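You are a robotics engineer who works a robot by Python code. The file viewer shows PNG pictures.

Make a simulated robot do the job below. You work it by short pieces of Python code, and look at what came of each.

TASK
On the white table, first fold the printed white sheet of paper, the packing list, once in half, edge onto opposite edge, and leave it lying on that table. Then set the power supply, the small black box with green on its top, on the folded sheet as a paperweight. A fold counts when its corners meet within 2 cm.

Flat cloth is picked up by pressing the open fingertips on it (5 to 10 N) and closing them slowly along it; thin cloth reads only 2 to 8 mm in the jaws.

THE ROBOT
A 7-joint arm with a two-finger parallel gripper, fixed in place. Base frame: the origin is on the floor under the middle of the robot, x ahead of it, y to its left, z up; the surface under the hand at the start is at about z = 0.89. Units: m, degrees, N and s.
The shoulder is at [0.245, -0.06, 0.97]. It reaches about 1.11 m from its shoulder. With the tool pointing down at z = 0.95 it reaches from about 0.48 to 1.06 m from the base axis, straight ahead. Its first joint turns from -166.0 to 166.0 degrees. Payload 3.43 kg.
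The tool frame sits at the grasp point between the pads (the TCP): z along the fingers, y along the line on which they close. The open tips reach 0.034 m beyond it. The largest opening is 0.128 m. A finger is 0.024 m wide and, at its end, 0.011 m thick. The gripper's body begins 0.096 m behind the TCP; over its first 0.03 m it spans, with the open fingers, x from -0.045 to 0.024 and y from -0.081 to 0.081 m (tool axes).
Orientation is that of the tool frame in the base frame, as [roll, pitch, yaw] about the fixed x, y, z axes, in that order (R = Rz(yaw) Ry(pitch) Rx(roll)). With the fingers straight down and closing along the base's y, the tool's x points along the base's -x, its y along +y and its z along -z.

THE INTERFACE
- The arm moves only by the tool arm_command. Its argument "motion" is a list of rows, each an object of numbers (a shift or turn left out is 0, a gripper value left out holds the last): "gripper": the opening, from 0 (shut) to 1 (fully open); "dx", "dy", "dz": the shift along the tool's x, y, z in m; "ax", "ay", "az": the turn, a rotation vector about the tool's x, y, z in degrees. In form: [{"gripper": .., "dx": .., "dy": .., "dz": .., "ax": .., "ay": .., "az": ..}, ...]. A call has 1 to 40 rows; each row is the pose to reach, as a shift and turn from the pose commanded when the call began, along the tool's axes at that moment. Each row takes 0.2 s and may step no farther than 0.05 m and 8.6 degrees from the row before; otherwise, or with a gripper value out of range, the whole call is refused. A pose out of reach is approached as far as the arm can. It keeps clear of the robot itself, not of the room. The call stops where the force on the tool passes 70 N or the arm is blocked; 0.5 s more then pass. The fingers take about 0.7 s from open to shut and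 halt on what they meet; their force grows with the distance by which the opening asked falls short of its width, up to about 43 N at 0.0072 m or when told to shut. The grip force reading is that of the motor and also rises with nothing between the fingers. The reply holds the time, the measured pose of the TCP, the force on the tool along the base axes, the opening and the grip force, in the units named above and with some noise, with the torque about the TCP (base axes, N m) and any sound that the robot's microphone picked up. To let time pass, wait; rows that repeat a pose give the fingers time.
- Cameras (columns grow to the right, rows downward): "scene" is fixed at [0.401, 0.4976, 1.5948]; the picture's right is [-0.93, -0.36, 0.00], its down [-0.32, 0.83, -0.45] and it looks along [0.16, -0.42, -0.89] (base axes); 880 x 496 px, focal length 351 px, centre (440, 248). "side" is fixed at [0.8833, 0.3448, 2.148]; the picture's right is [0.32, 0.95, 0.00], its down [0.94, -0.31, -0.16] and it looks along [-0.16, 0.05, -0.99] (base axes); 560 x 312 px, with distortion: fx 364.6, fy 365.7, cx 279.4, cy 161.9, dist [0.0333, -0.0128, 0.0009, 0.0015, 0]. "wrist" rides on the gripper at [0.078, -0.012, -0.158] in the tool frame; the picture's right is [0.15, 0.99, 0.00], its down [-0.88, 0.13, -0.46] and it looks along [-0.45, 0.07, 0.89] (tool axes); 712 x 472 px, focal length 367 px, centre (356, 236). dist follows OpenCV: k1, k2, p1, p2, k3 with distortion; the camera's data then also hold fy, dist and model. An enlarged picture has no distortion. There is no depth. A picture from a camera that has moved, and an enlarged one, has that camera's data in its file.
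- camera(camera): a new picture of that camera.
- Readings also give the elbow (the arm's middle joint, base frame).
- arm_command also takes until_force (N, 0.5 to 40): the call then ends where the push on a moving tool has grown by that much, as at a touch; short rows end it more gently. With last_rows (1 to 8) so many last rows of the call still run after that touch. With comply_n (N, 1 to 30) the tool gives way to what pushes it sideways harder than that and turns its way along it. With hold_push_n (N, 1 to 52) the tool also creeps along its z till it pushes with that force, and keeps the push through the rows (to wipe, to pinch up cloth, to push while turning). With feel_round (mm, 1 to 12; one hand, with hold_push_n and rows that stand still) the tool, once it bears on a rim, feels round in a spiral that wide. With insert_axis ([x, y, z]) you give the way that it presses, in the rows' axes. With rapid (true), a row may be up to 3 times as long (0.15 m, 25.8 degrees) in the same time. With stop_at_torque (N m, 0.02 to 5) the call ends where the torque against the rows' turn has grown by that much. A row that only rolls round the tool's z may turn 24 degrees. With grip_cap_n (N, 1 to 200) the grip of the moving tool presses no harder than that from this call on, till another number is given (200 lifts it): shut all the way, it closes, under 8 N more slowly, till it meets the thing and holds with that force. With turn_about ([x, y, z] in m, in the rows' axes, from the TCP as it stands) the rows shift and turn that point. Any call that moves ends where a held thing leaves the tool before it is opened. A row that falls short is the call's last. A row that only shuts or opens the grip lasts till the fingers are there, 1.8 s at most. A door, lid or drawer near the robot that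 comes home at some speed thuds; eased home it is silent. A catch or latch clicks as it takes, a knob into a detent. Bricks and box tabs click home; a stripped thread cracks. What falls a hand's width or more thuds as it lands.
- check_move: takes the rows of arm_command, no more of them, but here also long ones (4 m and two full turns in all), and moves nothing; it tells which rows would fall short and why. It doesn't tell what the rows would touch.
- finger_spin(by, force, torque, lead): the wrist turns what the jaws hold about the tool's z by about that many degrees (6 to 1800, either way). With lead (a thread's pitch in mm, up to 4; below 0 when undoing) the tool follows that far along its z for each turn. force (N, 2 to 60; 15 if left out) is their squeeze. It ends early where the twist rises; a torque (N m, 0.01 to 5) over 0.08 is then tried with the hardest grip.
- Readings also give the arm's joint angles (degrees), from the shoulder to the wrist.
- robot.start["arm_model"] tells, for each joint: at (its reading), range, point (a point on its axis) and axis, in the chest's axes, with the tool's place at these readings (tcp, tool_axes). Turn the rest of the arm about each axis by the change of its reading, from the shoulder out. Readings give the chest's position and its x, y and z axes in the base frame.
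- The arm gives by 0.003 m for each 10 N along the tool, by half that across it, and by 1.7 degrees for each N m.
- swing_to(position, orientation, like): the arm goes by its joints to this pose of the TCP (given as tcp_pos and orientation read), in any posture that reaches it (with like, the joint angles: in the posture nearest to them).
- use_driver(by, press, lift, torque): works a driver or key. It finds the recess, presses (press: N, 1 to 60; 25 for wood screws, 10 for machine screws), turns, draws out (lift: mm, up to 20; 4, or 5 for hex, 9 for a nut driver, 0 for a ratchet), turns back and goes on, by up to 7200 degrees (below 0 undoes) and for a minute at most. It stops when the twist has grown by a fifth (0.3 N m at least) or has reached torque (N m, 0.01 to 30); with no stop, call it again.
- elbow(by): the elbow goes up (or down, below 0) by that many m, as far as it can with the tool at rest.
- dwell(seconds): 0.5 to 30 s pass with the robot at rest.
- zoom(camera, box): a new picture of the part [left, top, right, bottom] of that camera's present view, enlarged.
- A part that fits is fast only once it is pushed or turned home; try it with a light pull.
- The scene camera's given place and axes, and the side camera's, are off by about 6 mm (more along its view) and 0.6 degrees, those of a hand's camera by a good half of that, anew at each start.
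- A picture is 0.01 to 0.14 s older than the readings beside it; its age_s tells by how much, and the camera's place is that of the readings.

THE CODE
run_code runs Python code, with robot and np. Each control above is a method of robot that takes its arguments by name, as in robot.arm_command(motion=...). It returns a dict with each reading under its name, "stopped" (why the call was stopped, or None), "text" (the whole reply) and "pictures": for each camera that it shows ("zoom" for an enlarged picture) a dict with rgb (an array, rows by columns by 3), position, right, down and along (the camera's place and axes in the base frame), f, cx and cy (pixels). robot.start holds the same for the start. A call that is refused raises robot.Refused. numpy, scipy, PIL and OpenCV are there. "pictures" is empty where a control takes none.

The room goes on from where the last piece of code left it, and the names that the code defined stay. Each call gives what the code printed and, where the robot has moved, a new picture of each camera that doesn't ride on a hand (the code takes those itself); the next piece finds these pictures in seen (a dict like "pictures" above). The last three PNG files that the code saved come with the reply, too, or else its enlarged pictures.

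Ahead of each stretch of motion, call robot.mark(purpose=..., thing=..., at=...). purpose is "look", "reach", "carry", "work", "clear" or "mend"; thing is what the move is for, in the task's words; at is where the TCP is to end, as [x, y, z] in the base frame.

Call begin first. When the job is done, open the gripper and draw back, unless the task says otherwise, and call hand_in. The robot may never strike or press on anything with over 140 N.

Request:
begin()

```text
The code runs in /workdir/runs/start0.
time_s: 0.0
tcp_pos: [0.5319, 0.1177, 1.132]
orientation: [-179.9, 0.0, 180.0]
force: [0.3, 0.2, -0.4]
ft_torque: [0.0, 0.02, 0.0]
opening: 0.128
grasp_force: 0.0
joint angles: [-43.5, -15.8, -5.4, 115.7, 10.7, 79.2, 27.9]
elbow: [0.185, -0.1191, 1.4212]
chest position: [0.2586, -0.0005, 0.9656]
chest axes: [[0.9999, -0.0003, -0.0137], [0.0003, 1.0, 0.0], [0.0137, 0.0, 0.9999]]
at 0 s; pictures: scene, side
```

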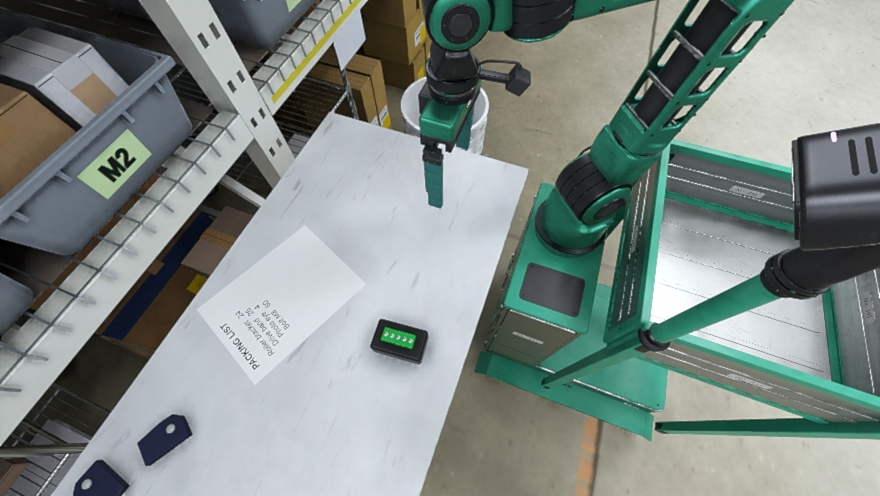

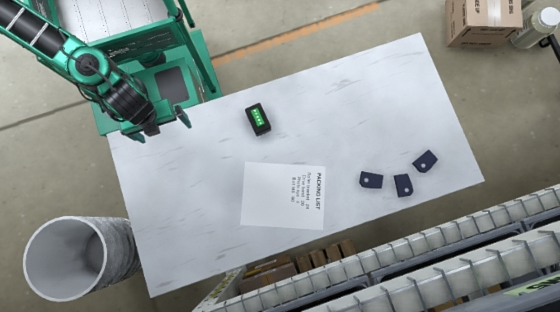

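```python
print(robot.start.keys())
for k,v in robot.start['pictures'].items():
    print(k,{a:b for a,b in v.items() if a!='rgb'})
print(robot.start['arm_model'])
z1=robot.zoom(camera='scene',box=[180,210,450,400])
z2=robot.zoom(camera='side',box=[220,90,350,240])
w=robot.camera(camera='wrist')
print({a:b for a,b in w['pictures']['wrist'].items() if a!='rgb'})
from PIL import Image
for n,r in (('z1',z1['pictures']['zoom']),('z2',z2['pictures']['zoom']),('w',w['pictures']['wrist'])):
    Image.fromarray(r['rgb']).save(n+'.png'); print(r['rgb'].shape,{a:b for a,b in r.items() if a!='rgb'})
```

```text
dict_keys(['stopped', 'text', 'time_s', 'tcp_pos', 'orientation', 'force', 'ft_torque', 'opening', 'grasp_force', 'joint angles', 'elbow', 'chest position', 'chest axes', 'pictures', 'arm_model'])
scene {'position': array([0.401 , 0.4976, 1.5948]), 'right': array([-0.933 , -0.3598,  0.    ]), 'down': array([-0.3219,  0.8349, -0.4464]), 'along': array([ 0.1606, -0.4165, -0.8948]), 'f': 351.2, 'cx': 440.0, 'cy': 248.0, 'age_s': 0.118}
wrist {'position': array([0.454 , 0.1047, 1.2893]), 'right': array([-1.458e-01,  9.893e-01, -7.000e-04]), 'down': array([0.8814, 0.1302, 0.454 ]), 'along': array([ 0.4492,  0.0656, -0.891 ]), 'f': 366.7, 'cx': 356.0, 'cy': 236.0, 'age_s': 0.12}
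side {'position': array([0.8833, 0.3448, 2.148 ]), 'right': array([0.3174, 0.9483, 0.    ]), 'down': array([ 0.9354, -0.3131, -0.1642]), 'along': array([-0.1557,  0.0521, -0.9864]), 'f': 364.6, 'cx': 279.4, 'cy': 161.9, 'fy': 365.7, 'dist': array([ 0.0333, -0.0128,  0.0009,  0.0015,  0.    ]), 'model': 'radial', 'age_s': 0.104}
{'at': [-43.53, -15.83, -5.41, 115.74, 10.66, 79.24, 27.88], 'range': [[-164.0, 164.0], [-84.0, 118.0], [-147.0, 147.0], [2.0, 147.0], [-84.0, 84.0], [-115.0, 115.0], [-172.0, 172.0]], 'point': [[-0.0112, -0.06, -0.1465], [-0.0133, -0.06, 0.0035], [-0.0421, -0.0857, 0.1346], [-0.0781, -0.1212, 0.4524], [0.1731, 0.0777, 0.4415], [0.2484, 0.1173, 0.4274], [0.2504, 0.1173, 0.3575]], 'axis': [[0.0137, 0.0, -0.9999], [-0.6886, 0.725, -0.0094], [-0.211, -0.1879, 0.9593], [-0.6202, 0.7843, 0.0172], [-0.1382, -0.0876, -0.9865], [-0.4667, 0.8843, -0.0131], [0.0274, -0.0004, -0.9996]], 'slides': [False, False, False, False, False, False, False], 'tcp': [0.2553, 0.1172, 0.1765], 'tool_axes': [[-0.9996, 0.0009, -0.0274], [0.0009, 1.0, -0.0003], [0.0274, -0.0004, -0.9996]]}
{'position': array([0.454 , 0.1047, 1.2893]), 'right': array([-1.458e-01,  9.893e-01, -7.000e-04]), 'down': array([0.8814, 0.1302, 0.454 ]), 'along': array([ 0.4492,  0.0656, -0.891 ]), 'f': 366.7, 'cx': 356.0, 'cy': 236.0, 'age_s': 0.12}
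(496, 880, 3) {'position': array([0.401 , 0.4976, 1.5948]), 'right': array([-0.933 , -0.3598,  0.    ]), 'down': array([-0.3219,  0.8349, -0.4464]), 'along': array([ 0.1606, -0.4165, -0.8948]), 'f': 916.7, 'cx': 766.3, 'cy': 99.2, 'age_s': 0.118}
(312, 560, 3) {'position': array([0.8833, 0.3448, 2.148 ]), 'right': array([0.3174, 0.9483, 0.    ]), 'down': array([ 0.9354, -0.3131, -0.1642]), 'along': array([-0.1557,  0.0521, -0.9864]), 'f': 761.0, 'cx': 268.4, 'cy': 149.4, 'age_s': 0.104}
(472, 712, 3) {'position': array([0.454 , 0.1047, 1.2893]), 'right': array([-1.458e-01,  9.893e-01, -7.000e-04]), 'down': array([0.8814, 0.1302, 0.454 ]), 'along': array([ 0.4492,  0.0656, -0.891 ]), 'f': 366.7, 'cx': 356.0, 'cy': 236.0, 'age_s': 0.12}
at 0 s; pictures: z1.png, z2.png, w.png
```

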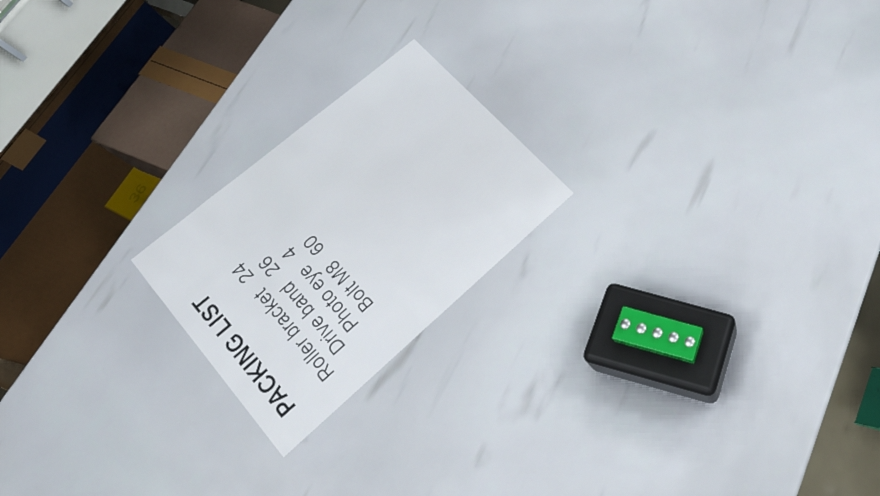

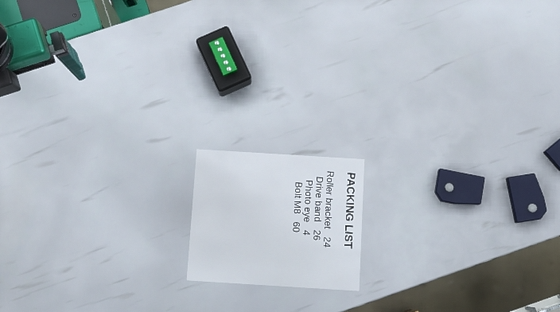

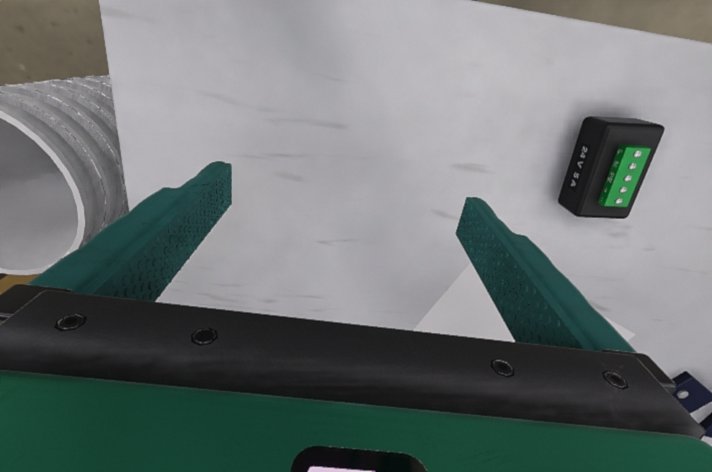

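```python
import cv2
from scipy.spatial.transform import Rotation as Rot
def ray(p,u,v):
    if 'dist' in p and p.get('dist') is not None:
        K=np.array([[p['f'],0,p['cx']],[0,p['fy'],p['cy']],[0,0,1.]])
        x,y=cv2.undistortPoints(np.array([[[u,v]]],float),K,np.array(p['dist']))[0,0]
    else:
        x=(u-p['cx'])/p['f']; y=(v-p['cy'])/p.get('fy',p['f'])
    d=np.array(p['along'])+x*np.array(p['right'])+y*np.array(p['down'])
    return np.array(p['position']),d/np.linalg.norm(d)
def onz(p,u,v,z):
    o,d=ray(p,u,v); return o+d*(z-o[2])/d[2]
def tri(*obs):
    A=np.zeros((3,3));b=np.zeros(3);rs=[]
    for p,u,v in obs:
        o,d=ray(p,u,v);M=np.eye(3)-np.outer(d,d);A+=M;b+=M@o;rs.append((o,M))
    X=np.linalg.solve(A,b);return X,[round(float(np.linalg.norm(M@(X-o))),4) for o,M in rs]
def proj(p,X):
    d=np.array(X)-p['position'];z=d@p['along']
    return np.array([p['cx']+p['f']*(d@p['right'])/z,p['cy']+p.get('fy',p['f'])*(d@p['down'])/z])
np.set_printoptions(precision=4,suppress=True)
P1=z1['pictures']['zoom'];P2=z2['pictures']['zoom'];PW=w['pictures']['wrist']
c1=[(414,39),(574,193),(284,457),(131,260)]
c2=[(187,280),(197,149),(364.5,159),(359.5,290.5)]
for a,b in zip(c1,c2):
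    print(tri((P1,*a),(P2,*b)),onz(P1,*a,.89),onz(P2,*b,.89))
S=robot.start['pictures']['scene'];D=robot.start['pictures']['side']
print('table')
print(tri((S,333,112),(D,150,297)),onz(S,333,112,.89),onz(D,150,297,.89))
print(onz(S,528,169,.89),onz(S,420,495,.89),onz(S,55,495,.89))
print(onz(D,419,32,.89),onz(D,484,181,.89))
print('screws')
for a,b,c in zip([(625,324),(657,333),(690,341)],[(229,68),(223,55.5),(217,43)],[(619,202),(628,178),(638,154)]):
    print(tri((P1,*a),(P2,*b),(PW,*c)))
```

```text
(array([0.848 , 0.2185, 0.8771]), [0.0031, 0.0031]) [0.841  0.2264 0.89  ] [0.8472 0.217  0.89  ]
(array([0.6456, 0.3005, 0.8802]), [0.0031, 0.0031]) [0.6433 0.3061 0.89  ] [0.6461 0.298  0.89  ]
(array([0.7507, 0.5615, 0.8832]), [0.0018, 0.0018]) [0.7477 0.5627 0.89  ] [0.7512 0.5585 0.89  ]
(array([0.9532, 0.4807, 0.8785]), [0.0017, 0.0017]) [0.9447 0.4826 0.89  ] [0.9522 0.4779 0.89  ]
table
(array([ 0.9762, -0.1408,  0.8651]), [0.0014, 0.0014]) [ 0.957  -0.1176  0.89  ] [ 0.9737 -0.1325  0.89  ]
[ 0.4003 -0.1185  0.89  ] [0.3936 0.6091 0.89  ] [0.959  0.8271 0.89  ]
[0.3888 1.0522 0.89  ] [0.9698 1.0555 0.89  ]
screws
(array([0.5482, 0.392 , 0.9405]), [0.0037, 0.0044, 0.0045])
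(array([0.5242, 0.3896, 0.9391]), [0.0035, 0.0042, 0.0036])
(array([0.5003, 0.3868, 0.9396]), [0.0031, 0.0038, 0.0032])
at 0 s; pictures: none, as the robot has not moved
```

```python
def zoom(cam,box,name=None):
    r=robot.zoom(camera=cam,box=box)['pictures']['zoom']
    if name: Image.fromarray(r['rgb']).save(name+'.png')
    return r
za=zoom('scene',[265,215,405,305],'za')
zb=zoom('scene',[185,295,345,395],'zb')
zc=zoom('scene',[340,40,620,220],'zc')
```

```text
at 0 s; pictures: za.png, zb.png, zc.png
```

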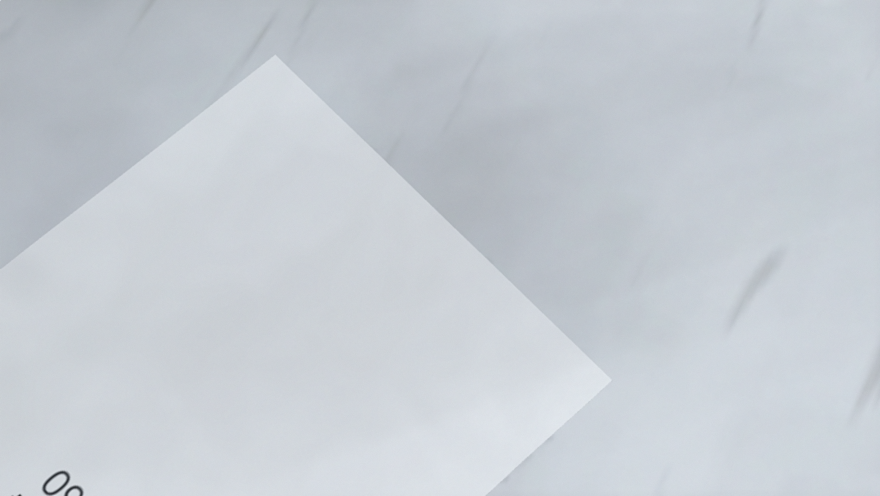

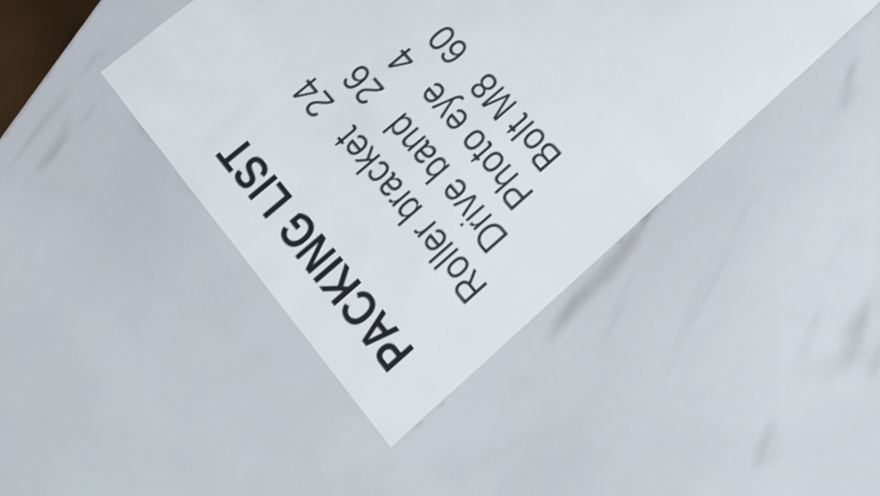

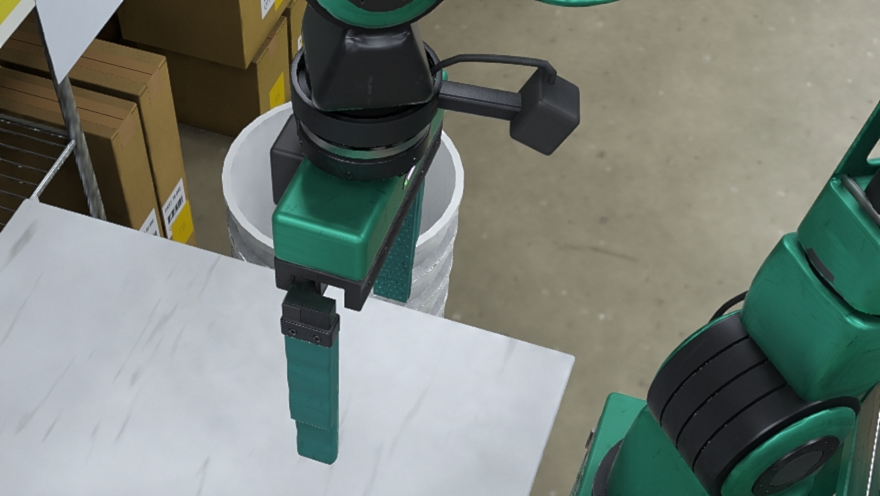

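```python
R0=np.array([[-1,0,0],[0,1,0],[0,0,-1.]])
def RR(yaw=0,tilt=0,pitch=0):
    # tilt>0: fingers point toward +u (u = base y turned by yaw); pitch>0: fingers point outward (+v)
    return Rot.from_euler('z',yaw,degrees=True).as_matrix()@Rot.from_euler('x',tilt,degrees=True).as_matrix()@Rot.from_euler('y',-pitch,degrees=True).as_matrix()@R0
print(RR(0,45)[:,2],RR(0,0,30)[:,2])
cur={'p':np.array(robot.start['tcp_pos']),'R':Rot.from_euler('xyz',robot.start['orientation'],degrees=True).as_matrix()}
def rows_of(poses):
    rows=[]
    for q in poses:
        p,R=q[0],q[1]
        d=cur['R'].T@(np.array(p)-cur['p']);a=Rot.from_matrix(cur['R'].T@R).as_rotvec(degrees=True)
        r=dict(dx=float(d[0]),dy=float(d[1]),dz=float(d[2]),ax=float(a[0]),ay=float(a[1]),az=float(a[2]))
        if len(q)>2 and q[2] is not None: r['gripper']=float(np.clip(q[2],0,1))
        rows.append(r)
    return rows
for x in (0.62,0.72,0.8):
  for t in (45,60,75):
    r=robot.check_move(motion=rows_of([([0.76,0.32,0.925],RR(-22)),([x,-0.06,0.925],RR(0)),([x,-0.16,0.97],RR(0,25)),([x,-0.17,0.905],RR(0,t)),([x,-0.05,1.05],RR(0,0)),([x,0.14,0.93],RR(0,-t))]))
    print(x,t,r['text'])
print(r.keys())
ze=zoom('scene',[310,90,550,200],'ze');zf=zoom('side',[80,120,260,310],'zf')
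```

```text
[ 0.      0.7071 -0.7071] [ 0.5    0.    -0.866]
0.62 45 every row is in reach
0.62 60 every row is in reach
0.62 75 every row is in reach
0.72 45 every row is in reach
0.72 60 every row is in reach
0.72 75 every row is in reach
0.8 45 every row is in reach
0.8 60 every row is in reach
0.8 75 every row is in reach
dict_keys(['stopped', 'text', 'every row is in reach', 'pictures'])
at 0 s; pictures: scene, side, ze.png, zf.png
```

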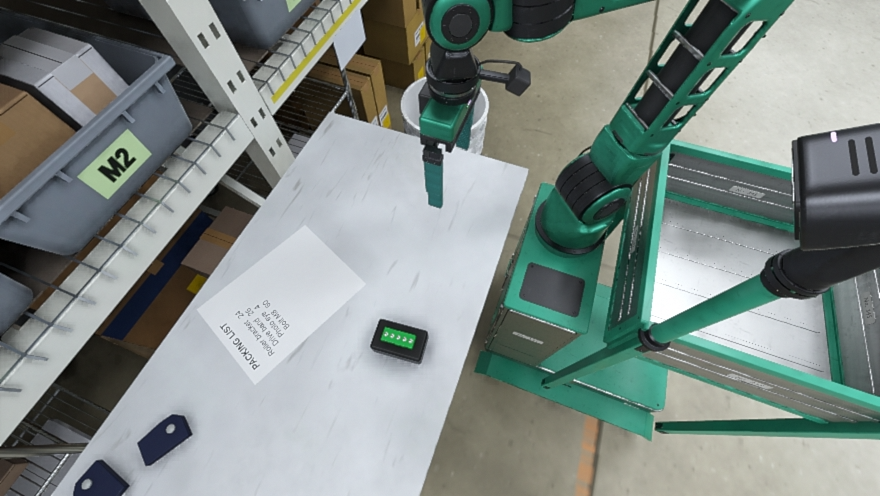

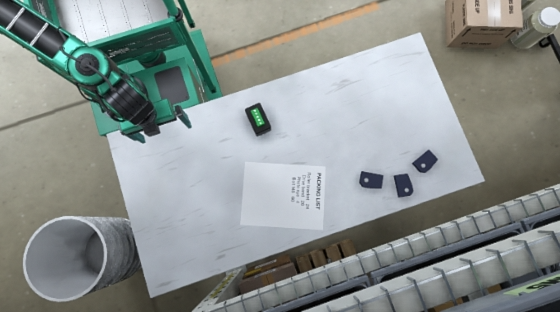

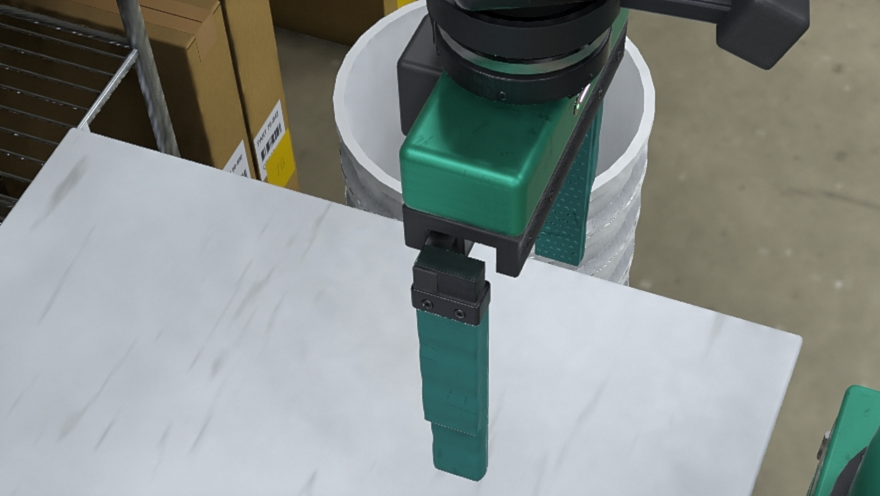

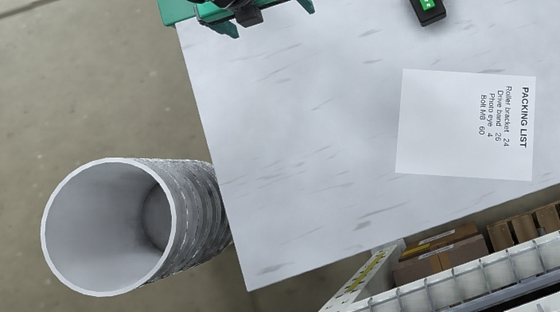

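```python
print(tri((ze,495,112),(zf,108,227)))
from scipy.optimize import least_squares
pts=[(ze,335,100),(ze,654,100),(ze,352,45),(ze,385,15),(ze,365,165),(ze,630,165),(ze,600,190),(zf,41,228),(zf,174,222),(zf,108,158),(zf,105,296),(PW,0,110),(PW,50,150),(PW,85,225),(PW,70,255),(PW,20,273)]
def res(q):
    return [np.linalg.norm(onz(p,u,v,q[2])[:2]-q[:2])-q[3] for p,u,v in pts]
s=least_squares(res,[.7,-.35,.8,.15]);print(s.x,s.fun)
for uv in [(99,0),(110,100),(127,205)]: print('w',onz(PW,*uv,.887))
for uv in [(176,28),(247,291)]: print('side',onz(zf,*uv,.887))
for uv in [(72,127),(803,337)]: print('scene',onz(ze,*uv,.887))
AM=robot.start['arm_model'];CP=np.array(robot.start['chest position']);CA=np.array(robot.start['chest axes']).T
def fk(q):
    T=np.eye(4);P=[]
    for i in range(7):
        a=np.array(AM['axis'][i]);a/=np.linalg.norm(a);p=np.array(AM['point'][i])
        P.append(CP+CA@(T[:3,:3]@p+T[:3,3]))
        R=Rot.from_rotvec(a*np.radians(q[i]-AM['at'][i])).as_matrix()
        M=np.eye(4);M[:3,:3]=R;M[:3,3]=p-R@p;T=T@M
    return CP+CA@(T[:3,:3]@np.array(AM['tcp'])+T[:3,3]),CA@T[:3,:3]@np.array(AM['tool_axes']).T,np.array(P)
print(fk(AM['at']))
lo,hi=np.array(AM['range']).T
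def ik(p,R,q0):
    def f(q):
        a,b,_=fk(q);return np.r_[(a-p)*100,Rot.from_matrix(b@R.T).as_rotvec()*30,(q-q0)*0.002]
    s=least_squares(f,np.clip(q0,lo+.1,hi-.1),bounds=(lo,hi));return s.x,np.abs(s.fun[:6]).max()
q=np.array(AM['at']);x=.66
for p,R in [([0.76,0.32,0.925],RR(-22)),([x,-0.06,0.925],RR(0)),([x,-0.16,0.97],RR(0,25)),([x,-0.17,0.905],RR(0,55)),([x,-0.1,1.0],RR(0,25)),([x,-0.05,1.05],RR(0,0)),([x,0.05,1.0],RR(0,-25)),([x,0.14,0.93],RR(0,-55))]:
    q,e=ik(np.array(p),R,q);print(q.round(),round(e,3),fk(q)[2][[3,4,5]].round(2).tolist())
```

```text
(array([ 0.7519, -0.4839,  0.6717]), [0.0088, 0.0088])
[ 0.7497 -0.4652  0.7152  0.1547] [ 0.0037 -0.0041 -0.0009 -0.0056  0.0095  0.0069  0.0111  0.0013 -0.0043
  0.003  -0.0018 -0.0066 -0.0113 -0.0041 -0.0032  0.0064]
w [ 0.4486 -0.1373  0.887 ]
w [ 0.5376 -0.1409  0.887 ]
w [ 0.6557 -0.1392  0.887 ]
side [ 0.4066 -0.1374  0.887 ]
side [ 0.9756 -0.1344  0.887 ]
scene [ 0.9682 -0.1169  0.887 ]
scene [ 0.3977 -0.1213  0.887 ]
(array([0.5163, 0.1166, 1.1386]), array([[-0.9999,  0.0012,  0.0137],
       [ 0.0012,  1.    , -0.0004],
       [-0.0137, -0.0003, -0.9999]]), array([[ 0.2454, -0.0605,  0.8193],
       [ 0.2453, -0.0605,  0.9693],
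       [ 0.2183, -0.0862,  1.1008],
       [ 0.1867, -0.1217,  1.419 ],
       [ 0.4378,  0.0771,  1.4047],
       [ 0.5129,  0.1167,  1.3896],
       [ 0.5139,  0.1167,  1.3196]]))
[-33.  31.   6.  89.   6.  60.  55.] 0.0 [[0.47, 0.09, 1.34], [0.7, 0.28, 1.22], [0.76, 0.32, 1.18]]
[-12.   6. -13. 126.  -2.  48.   0.] 0.0 [[0.33, -0.05, 1.42], [0.6, -0.06, 1.23], [0.66, -0.06, 1.18]]
[ 18.  13. -20. 117. -49.  57.   3.] 0.001 [[0.38, -0.12, 1.4], [0.59, -0.29, 1.24], [0.66, -0.27, 1.2]]
[ 40.  36. -10. 112. -80.  52.  10.] 0.001 [[0.47, -0.26, 1.31], [0.59, -0.43, 1.07], [0.66, -0.38, 1.05]]
[ 24.   8.  -4. 118. -46.  58.  11.] 0.001 [[0.34, -0.11, 1.41], [0.59, -0.24, 1.26], [0.66, -0.21, 1.23]]
[ 11.  -2.  12. 115.  -1.  66.   2.] 0.001 [[0.27, -0.06, 1.43], [0.58, -0.05, 1.34], [0.66, -0.05, 1.3]]
[-22.  12.  17. 113.  53.  61.  -8.] 0.001 [[0.37, 0.0, 1.41], [0.59, 0.18, 1.26], [0.66, 0.16, 1.23]]
[-58.  41.  -9.  98.  84.  63. -22.] 0.001 [[0.42, 0.22, 1.28], [0.59, 0.39, 1.07], [0.66, 0.35, 1.07]]
at 0 s; pictures: none, as the robot has not moved
```

```python
from scipy.spatial.transform import Slerp
from scipy.interpolate import CubicSpline,PchipInterpolator
cur['g']=1.0
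log=[]
def upd(r,cmd=None):
    cur['mp']=np.array(r['tcp_pos']);cur['mR']=Rot.from_euler('xyz',r['orientation'],degrees=True).as_matrix()
    if cmd is None: cur['p']=cur['mp'].copy();cur['R']=cur['mR'].copy()
    else: cur['p']=np.array(cmd[0],float);cur['R']=cmd[1]
    log.append(r)
def path(keys,v=0.2,wv=32,nmin=2):
    # smooth path from the present pose through keys [(p,R,g)], eased at both ends
    K=[(cur['p'],cur['R'],cur['g'])]
    for k in keys: K.append((np.array(k[0],float),k[1],k[2] if len(k)>2 and k[2] is not None else K[-1][2]))
    rv=np.array([Rot.from_matrix(k[1]@K[0][1].T).as_rotvec(degrees=True) for k in K]);P=np.array([k[0] for k in K])
    dt=np.maximum(np.maximum(np.linalg.norm(np.diff(P,axis=0),axis=1)/v,np.linalg.norm(np.diff(rv,axis=0),axis=1)/wv),.02)
    t=np.r_[0,np.cumsum(dt)]
    fp,fr,fg=PchipInterpolator(t,P),PchipInterpolator(t,rv),PchipInterpolator(t,[k[2] for k in K])
    n=max(nmin,int(np.ceil(t[-1]/.2))+2)
    while True:
        i=np.arange(n);wt=np.minimum(1,np.minimum(i+1,n-i)/3.);s=np.cumsum(wt)/wt.sum()*t[-1]
        out=[(fp(a),Rot.from_rotvec(fr(a),degrees=True).as_matrix()@K[0][1],float(fg(a))) for a in s]
        A=[K[0]]+out
        if all(np.linalg.norm(a[0]-b[0])<.048 and Rot.from_matrix(a[1].T@b[1]).magnitude()<np.radians(8.3) for a,b in zip(A,A[1:])): return out
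        n+=1
def run(poses,**kw):
    r=robot.arm_command(motion=rows_of(poses),**kw)
    free=r['stopped'] is None and not any(k in kw for k in('hold_push_n','comply_n','until_force'))
    upd(r,poses[-1] if free else None)
    if len(poses[-1])>2 and poses[-1][2] is not None: cur['g']=poses[-1][2]
    print(len(poses),'rows;',r['stopped'],{k:r[k] for k in('time_s','tcp_pos','orientation','force','ft_torque','opening','grasp_force','joint angles','elbow')})
    return r
def cam(c,name=None):
    r=robot.camera(camera=c)['pictures'][c]
    if name: Image.fromarray(r['rgb']).save(name+'.png')
    return r
A=np.array([.846,.219]);B=np.array([.645,.300]);C=np.array([.750,.560]);Dd=np.array([.950,.479])
u=((C+Dd)-(A+B));u/=np.linalg.norm(u);yaw0=-np.degrees(np.arctan2(u[0],u[1]));print(u,yaw0)
pp=(A+B)/2+u*.09
robot.mark(purpose='reach',thing='the packing list',at=[pp[0],pp[1],0.922])
r=run(path([([pp[0]-.03,pp[1]-.03,1.02],RR(yaw0*.9),.45),([pp[0],pp[1],0.95],RR(yaw0),.4)]))
w1=cam('wrist','w1');print(r['pictures'].keys())
```

```text
[0.3729 0.9279] -21.896332824808482
12 rows; None {'time_s': 3.0, 'tcp_pos': [0.7796, 0.3418, 0.95], 'orientation': [-179.9, 0.2, 158.1], 'force': [0.2, 0.1, -0.4], 'ft_torque': [-0.02, -0.03, 0.0], 'opening': 0.051, 'grasp_force': 0.0, 'joint angles': [-40.5, 31.0, -4.8, 83.2, -4.5, 65.3, 62.4], 'elbow': [0.4525, 0.1115, 1.3395]}
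dict_keys([])
at 3 s; pictures: scene, side, w1.png
```

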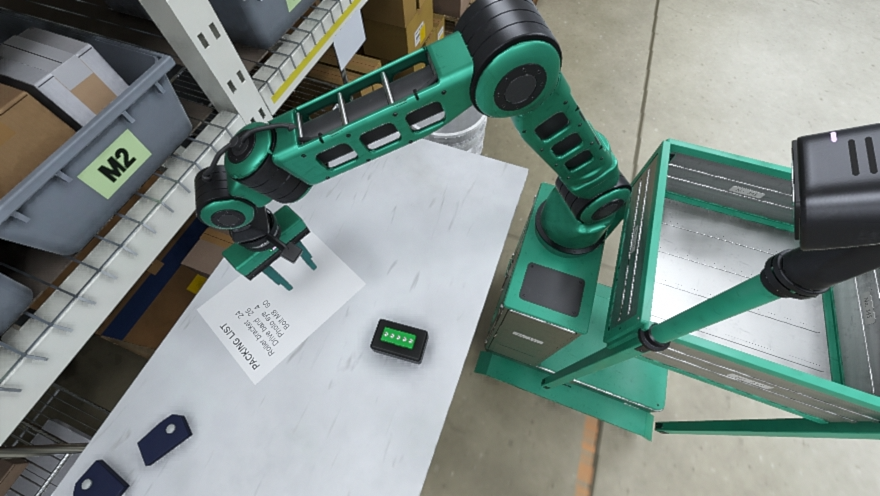

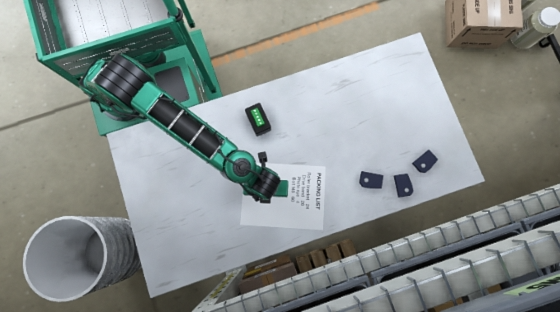

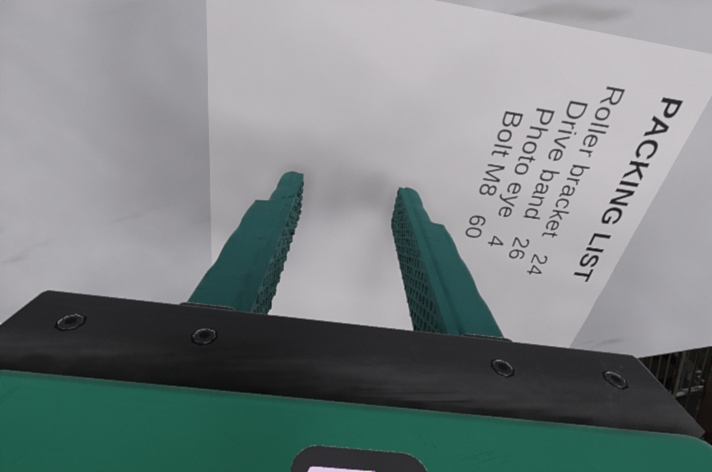

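```python
r=run([([pp[0],pp[1],z],RR(yaw0),.4) for z in [.945,.94,.935,.931,.928,.926,.924,.922,.92,.918,.916,.914,.912,.91]],until_force=3)
print(r['text'])
w2=cam('wrist','w2')
```

```text
14 rows; stopped in row 9: the force on the tool changed by as much as was asked; the commanded pose now lies on the row's line, as far along as the tool got {'time_s': 5.3, 'tcp_pos': [0.7801, 0.3422, 0.9249], 'orientation': [-179.9, 0.0, 157.8], 'force': [-0.8, -0.6, -0.2], 'ft_torque': [0.03, -0.04, 0.0], 'opening': 0.051, 'grasp_force': 0.0, 'joint angles': [-40.3, 32.1, -4.6, 85.0, -4.1, 62.3, 62.3], 'elbow': [0.4577, 0.116, 1.3322]}
time_s: 5.3
tcp_pos: [0.7801, 0.3422, 0.9249]
orientation: [-179.9, 0.0, 157.8]
force: [-0.8, -0.6, -0.2]
ft_torque: [0.03, -0.04, 0.0]
opening: 0.051
grasp_force: 0.0
joint angles: [-40.3, 32.1, -4.6, 85.0, -4.1, 62.3, 62.3]
elbow: [0.4577, 0.116, 1.3322]
joints allow a turn about the tool's z of: [160.0, -280.0]
chest position: [0.2586, -0.0004, 0.9656]
chest axes: [[0.9999, -0.0002, -0.0137], [0.0002, 1.0, 0.0], [0.0137, 0.0, 0.9999]]
stopped in row 9: the force on the tool changed by as much as was asked; the commanded pose now lies on the row's line, as far along as the tool got
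at 5 s; pictures: scene, side, w2.png
```

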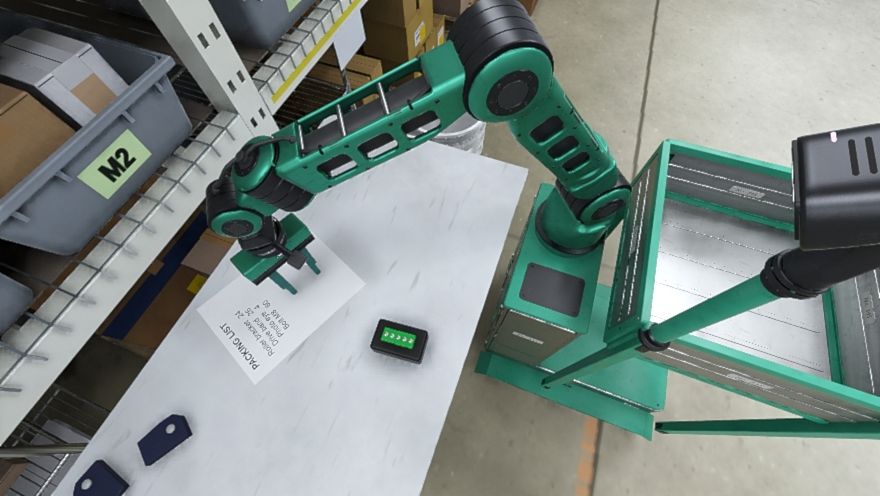

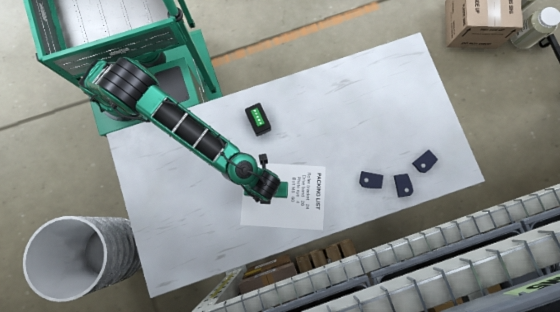

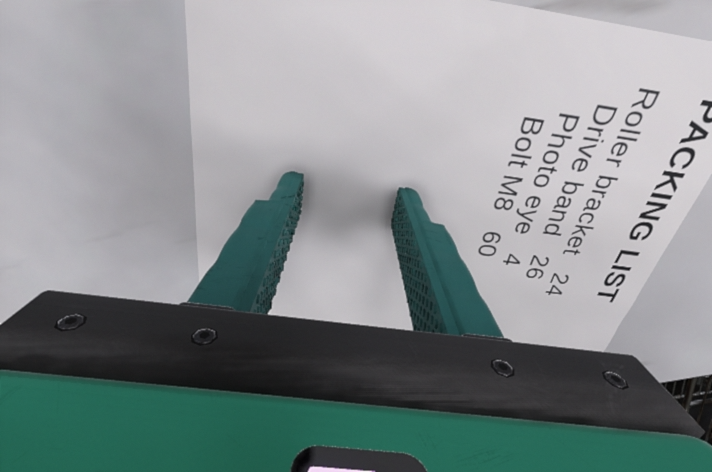

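```python
ZT=0.890
def loc(X): return cur['mR'].T@(X-cur['mp'])
for uv in [(185,0),(198,270),(490,0),(711,41),(606,349),(711,196)]: print(uv,loc(onz(w2,*uv,ZT)))
cur['R']=RR(yaw0);cur['p']=np.array([pp[0],pp[1],.9249])
goal=np.array([.70,-.137-.032+.088,.9249])
robot.mark(purpose='work',thing='the packing list',at=goal.tolist())
mid=cur['p']+(goal-cur['p'])*.2
r=run(path([(mid,RR(yaw0*.8),.4)],v=.08),hold_push_n=4)
w3=cam('wrist','w3')
```

```text
(185, 0) [ 0.0862 -0.0919  0.0351]
(198, 270) [-0.0572 -0.0928  0.0351]
(490, 0) [0.1061 0.0421 0.0348]
(711, 41) [0.1057 0.1483 0.0346]
(606, 349) [-0.081   0.1869  0.0346]
(711, 196) [0.0352 0.1929 0.0346]
8 rows; None {'time_s': 7.3, 'tcp_pos': [0.764, 0.2568, 0.9256], 'orientation': [179.9, -0.1, 162.1], 'force': [1.2, 1.5, 5.0], 'ft_torque': [-0.11, 0.01, -0.01], 'opening': 0.0509, 'grasp_force': 0.1, 'joint angles': [-37.5, 25.1, -8.1, 97.1, -5.9, 57.2, 52.9], 'elbow': [0.4343, 0.0799, 1.3666]}
at 7 s; pictures: scene, side, w3.png
```

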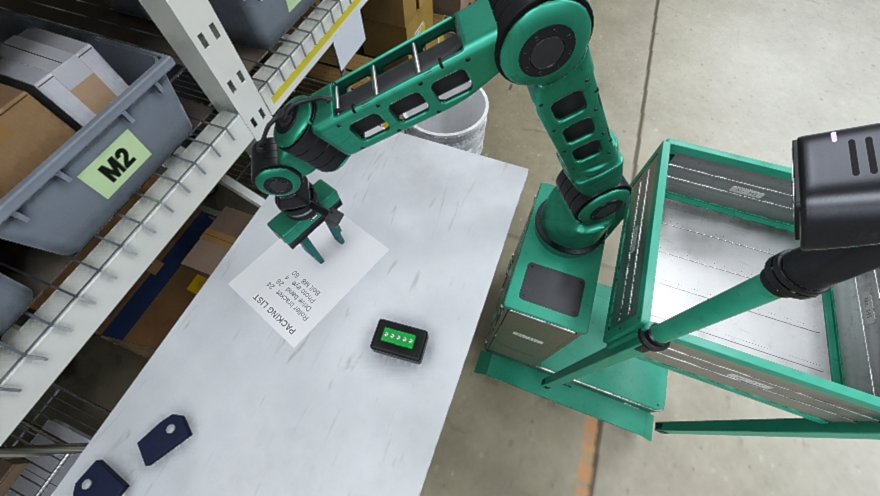

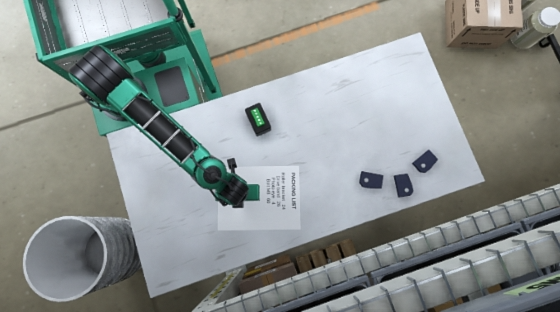

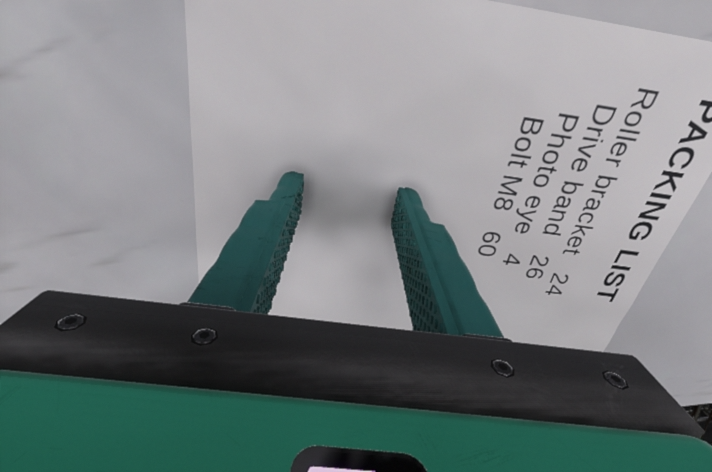

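```python
cur['R']=RR(yaw0*.8);cur['p']=mid.copy()
goal=np.array([.70,-.078,.9249])
r=run(path([(goal,RR(0),.4)],v=.12),hold_push_n=4)
w4=cam('wrist','w4')
za=zoom('scene',[330,90,530,230],'za');zb=zoom('side',[90,150,230,270],'zb')
```

```text
17 rows; None {'time_s': 11.2, 'tcp_pos': [0.6987, -0.0801, 0.9256], 'orientation': [-180.0, 0.0, -180.0], 'force': [0.3, 1.8, 4.9], 'ft_torque': [0.02, 0.0, 0.0], 'opening': 0.051, 'grasp_force': 0.1, 'joint angles': [-20.5, 8.7, -26.4, 122.5, -6.0, 48.8, -1.1], 'elbow': [0.3513, -0.0382, 1.4151]}
at 11 s; pictures: scene, side, w4.png, za.png, zb.png
```

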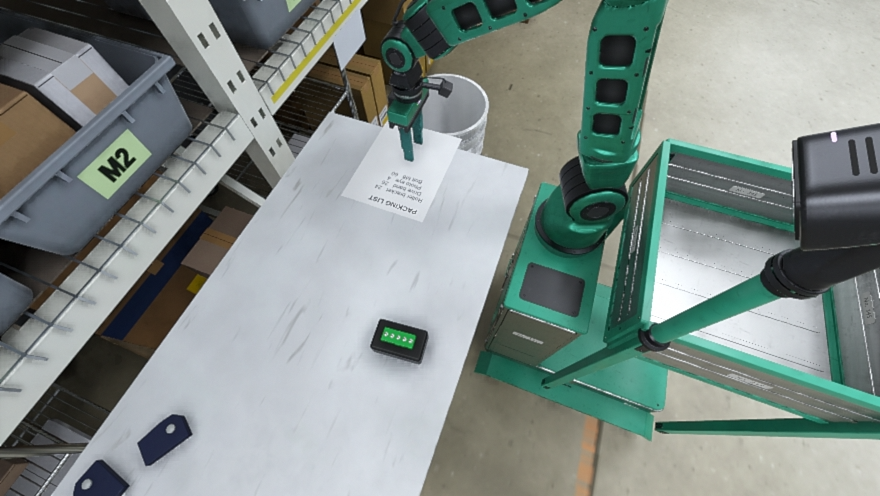

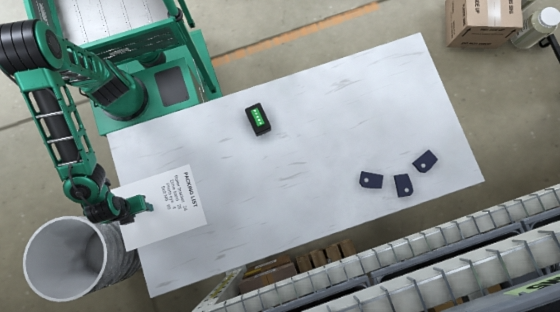

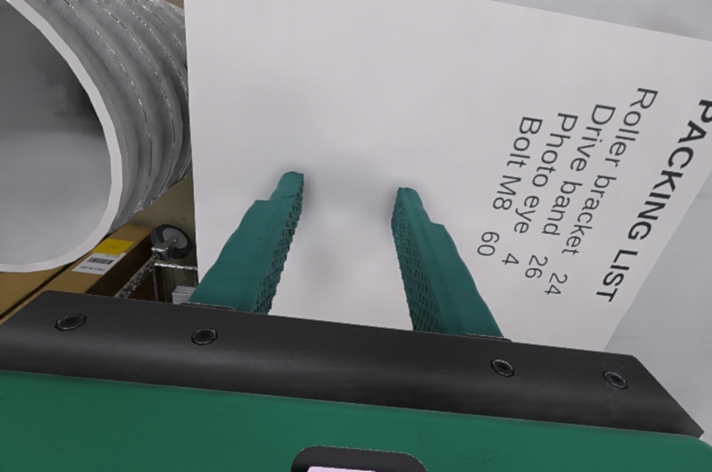

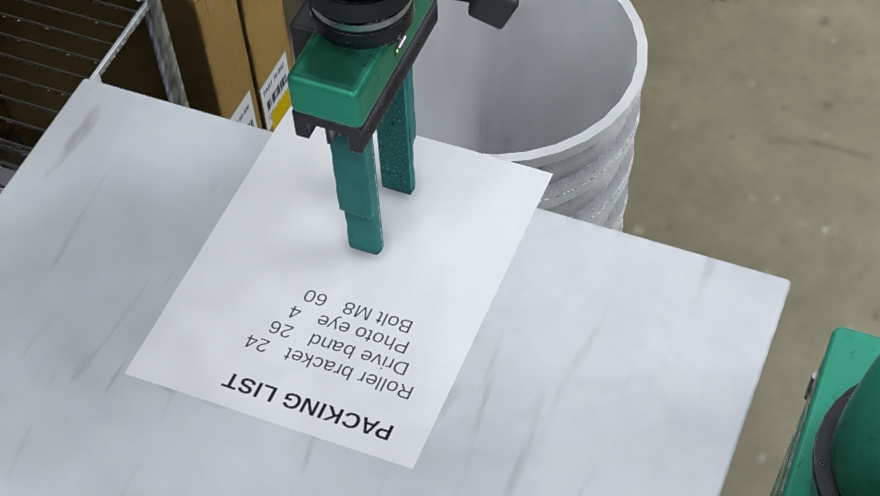

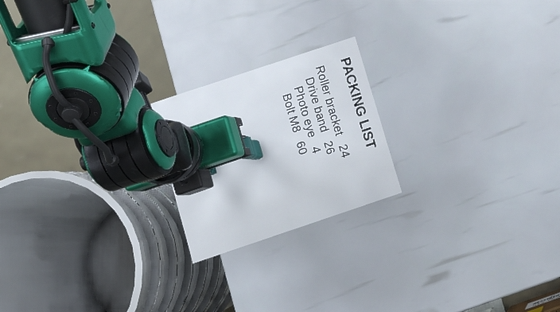

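```python
for n,uv in dict(B=(552,174),edge=(536,207),C=(412,468),D=(125,374),edge2=(273,131)).items(): print('scene',n,onz(za,*uv,ZT))
for n,uv in dict(A=(193,263.5),edge=(221,254),C=(354.5,36.5),D=(401.5,193),edge2=(176,95)).items(): print('side',n,onz(zb,*uv,ZT))
for uv in [(185,0),(198,270),(490,0),(711,41),(606,349),(711,196)]: print(uv,onz(w4,*uv,ZT))
zc=zoom('scene',[370,95,470,170],'zc')
```

```text
scene B [ 0.5901 -0.1524  0.89  ]
scene edge [ 0.5904 -0.1178  0.89  ]
scene C [0.5906 0.1216 0.89  ]
scene D [0.8022 0.1233 0.89  ]
scene edge2 [ 0.8037 -0.1166  0.89  ]
side A [ 0.8099 -0.1696  0.89  ]
side edge [ 0.8098 -0.1324  0.89  ]
side C [0.5917 0.1097 0.89  ]
side D [0.8093 0.1102 0.89  ]
side edge2 [ 0.5921 -0.1361  0.89  ]
(185, 0) [ 0.6133 -0.1697  0.89  ]
(198, 270) [ 0.7567 -0.1707  0.89  ]
(490, 0) [ 0.5934 -0.0354  0.89  ]
(711, 41) [0.5939 0.0714 0.89  ]
(606, 349) [0.7813 0.1096 0.89  ]
(711, 196) [0.6648 0.116  0.89  ]
at 11 s; pictures: zc.png
```

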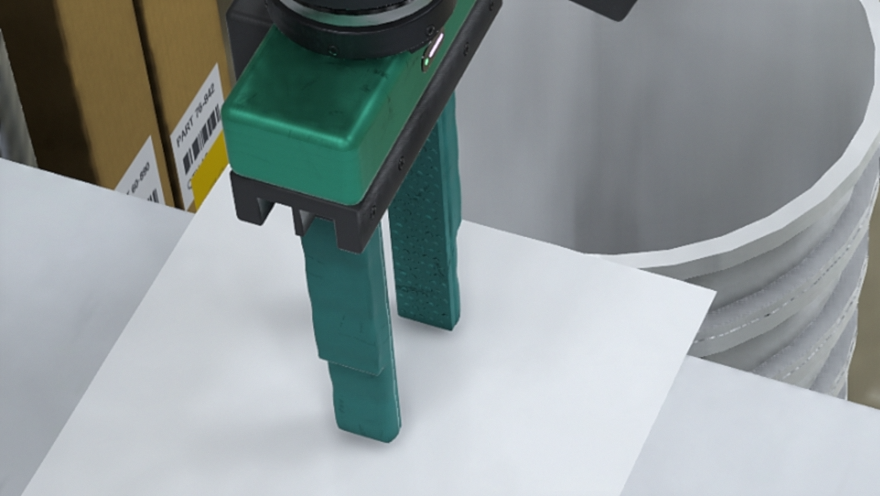

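```python
XC=0.700
def tp(y,z,t,g=None,x=None,yaw=0):
    R=RR(yaw,t);return (np.array([XC if x is None else x,y,z])-0.034*R[:,2],R,g)
cur['R']=RR(0);cur['p']=np.array([.6995,-.079,.9245])
ps=path([tp(-.083,.912,1,.4),tp(-.145,.948,28,.4),tp(-.192,.925,52,.4),tp(-.186,.899,58,.4),tp(-.147,.897,58,.4)],v=.1,wv=28)
print(robot.check_move(motion=rows_of(ps))['text'])
robot.mark(purpose='reach',thing='the packing list',at=ps[-1][0].tolist())
r=run(ps);print(ps[-1][0])
w5=cam('wrist','w5')
za=zoom('scene',[350,90,510,200],'za');zb=zoom('side',[70,150,210,270],'zb')
```

```text
every row is in reach
16 rows; None {'time_s': 15.5, 'tcp_pos': [0.699, -0.1764, 0.9161], 'orientation': [121.9, 0.1, 179.8], 'force': [-0.2, 0.1, 0.2], 'ft_torque': [0.02, -0.02, -0.01], 'opening': 0.051, 'grasp_force': 0.1, 'joint angles': [55.7, 38.6, 14.7, 107.3, -71.7, 56.4, 14.5], 'elbow': [0.434, -0.3143, 1.299]}
[ 0.7    -0.1758  0.915 ]
at 16 s; pictures: scene, side, w5.png, za.png, zb.png
```

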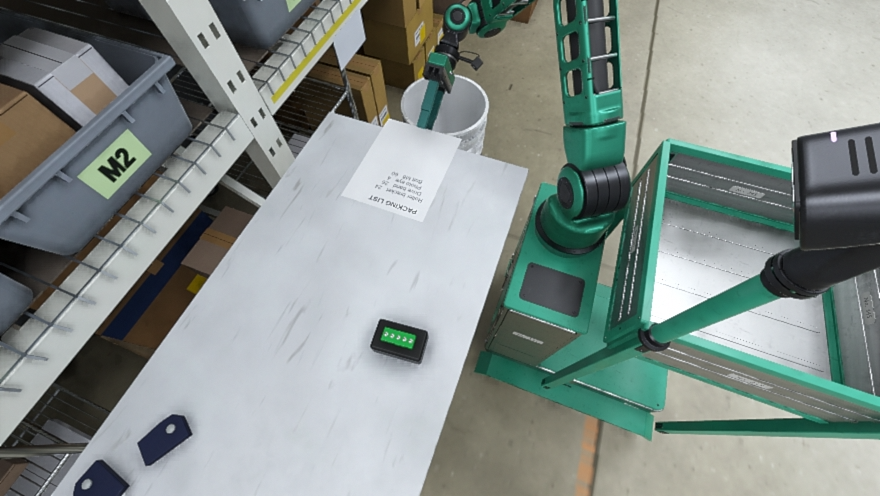

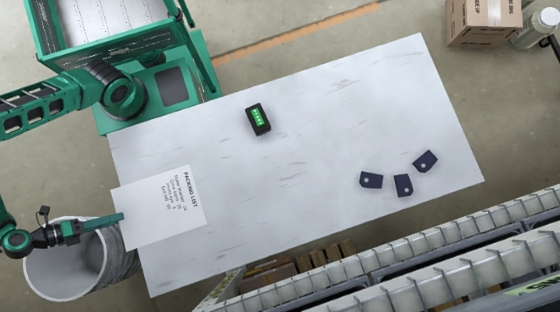

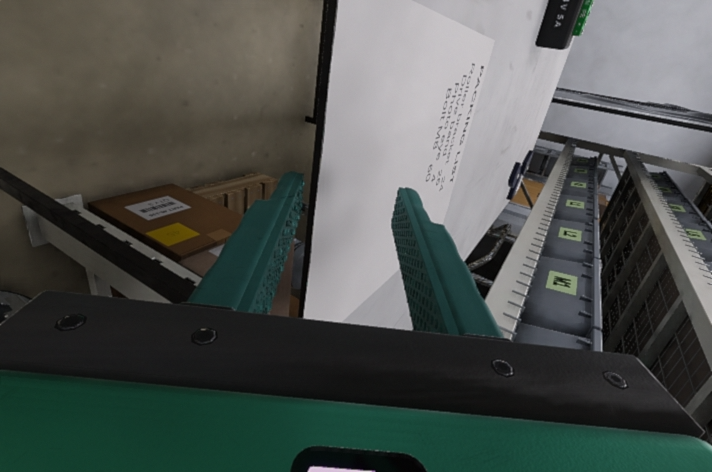

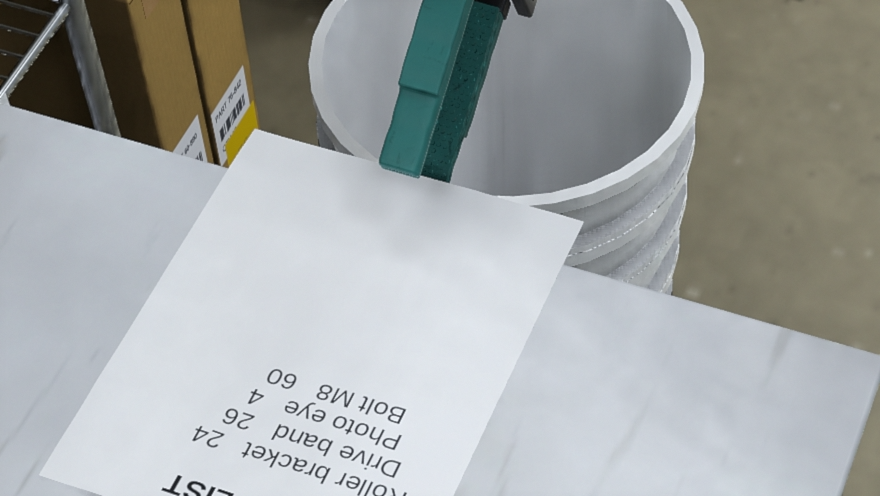

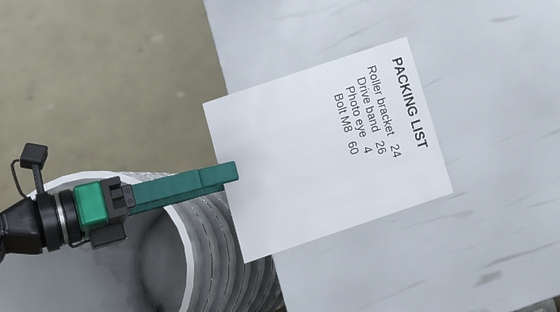

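```python
ps=[tp(-.146,.899,58,.33),tp(-.144,.902,58,.25),tp(-.142,.905,58,.17),tp(-.140,.907,58,.1),tp(-.139,.908,58,.04),tp(-.139,.908,58,0)]
r=run(ps,grip_cap_n=20)
w6=cam('wrist','w6')
za=zoom('scene',[330,90,530,230],'za');zb=zoom('side',[70,150,210,270],'zb')
```

```text
6 rows; None {'time_s': 18.4, 'tcp_pos': [0.7002, -0.1689, 0.9268], 'orientation': [121.9, -0.2, 179.8], 'force': [-0.2, 0.0, -0.4], 'ft_torque': [0.0, 0.02, 0.03], 'opening': 0.0016, 'grasp_force': 28.1, 'joint angles': [57.1, 37.8, 17.6, 107.8, -70.9, 56.7, 15.9], 'elbow': [0.4247, -0.3147, 1.3044]}
at 18 s; pictures: scene, side, w6.png, za.png, zb.png
```

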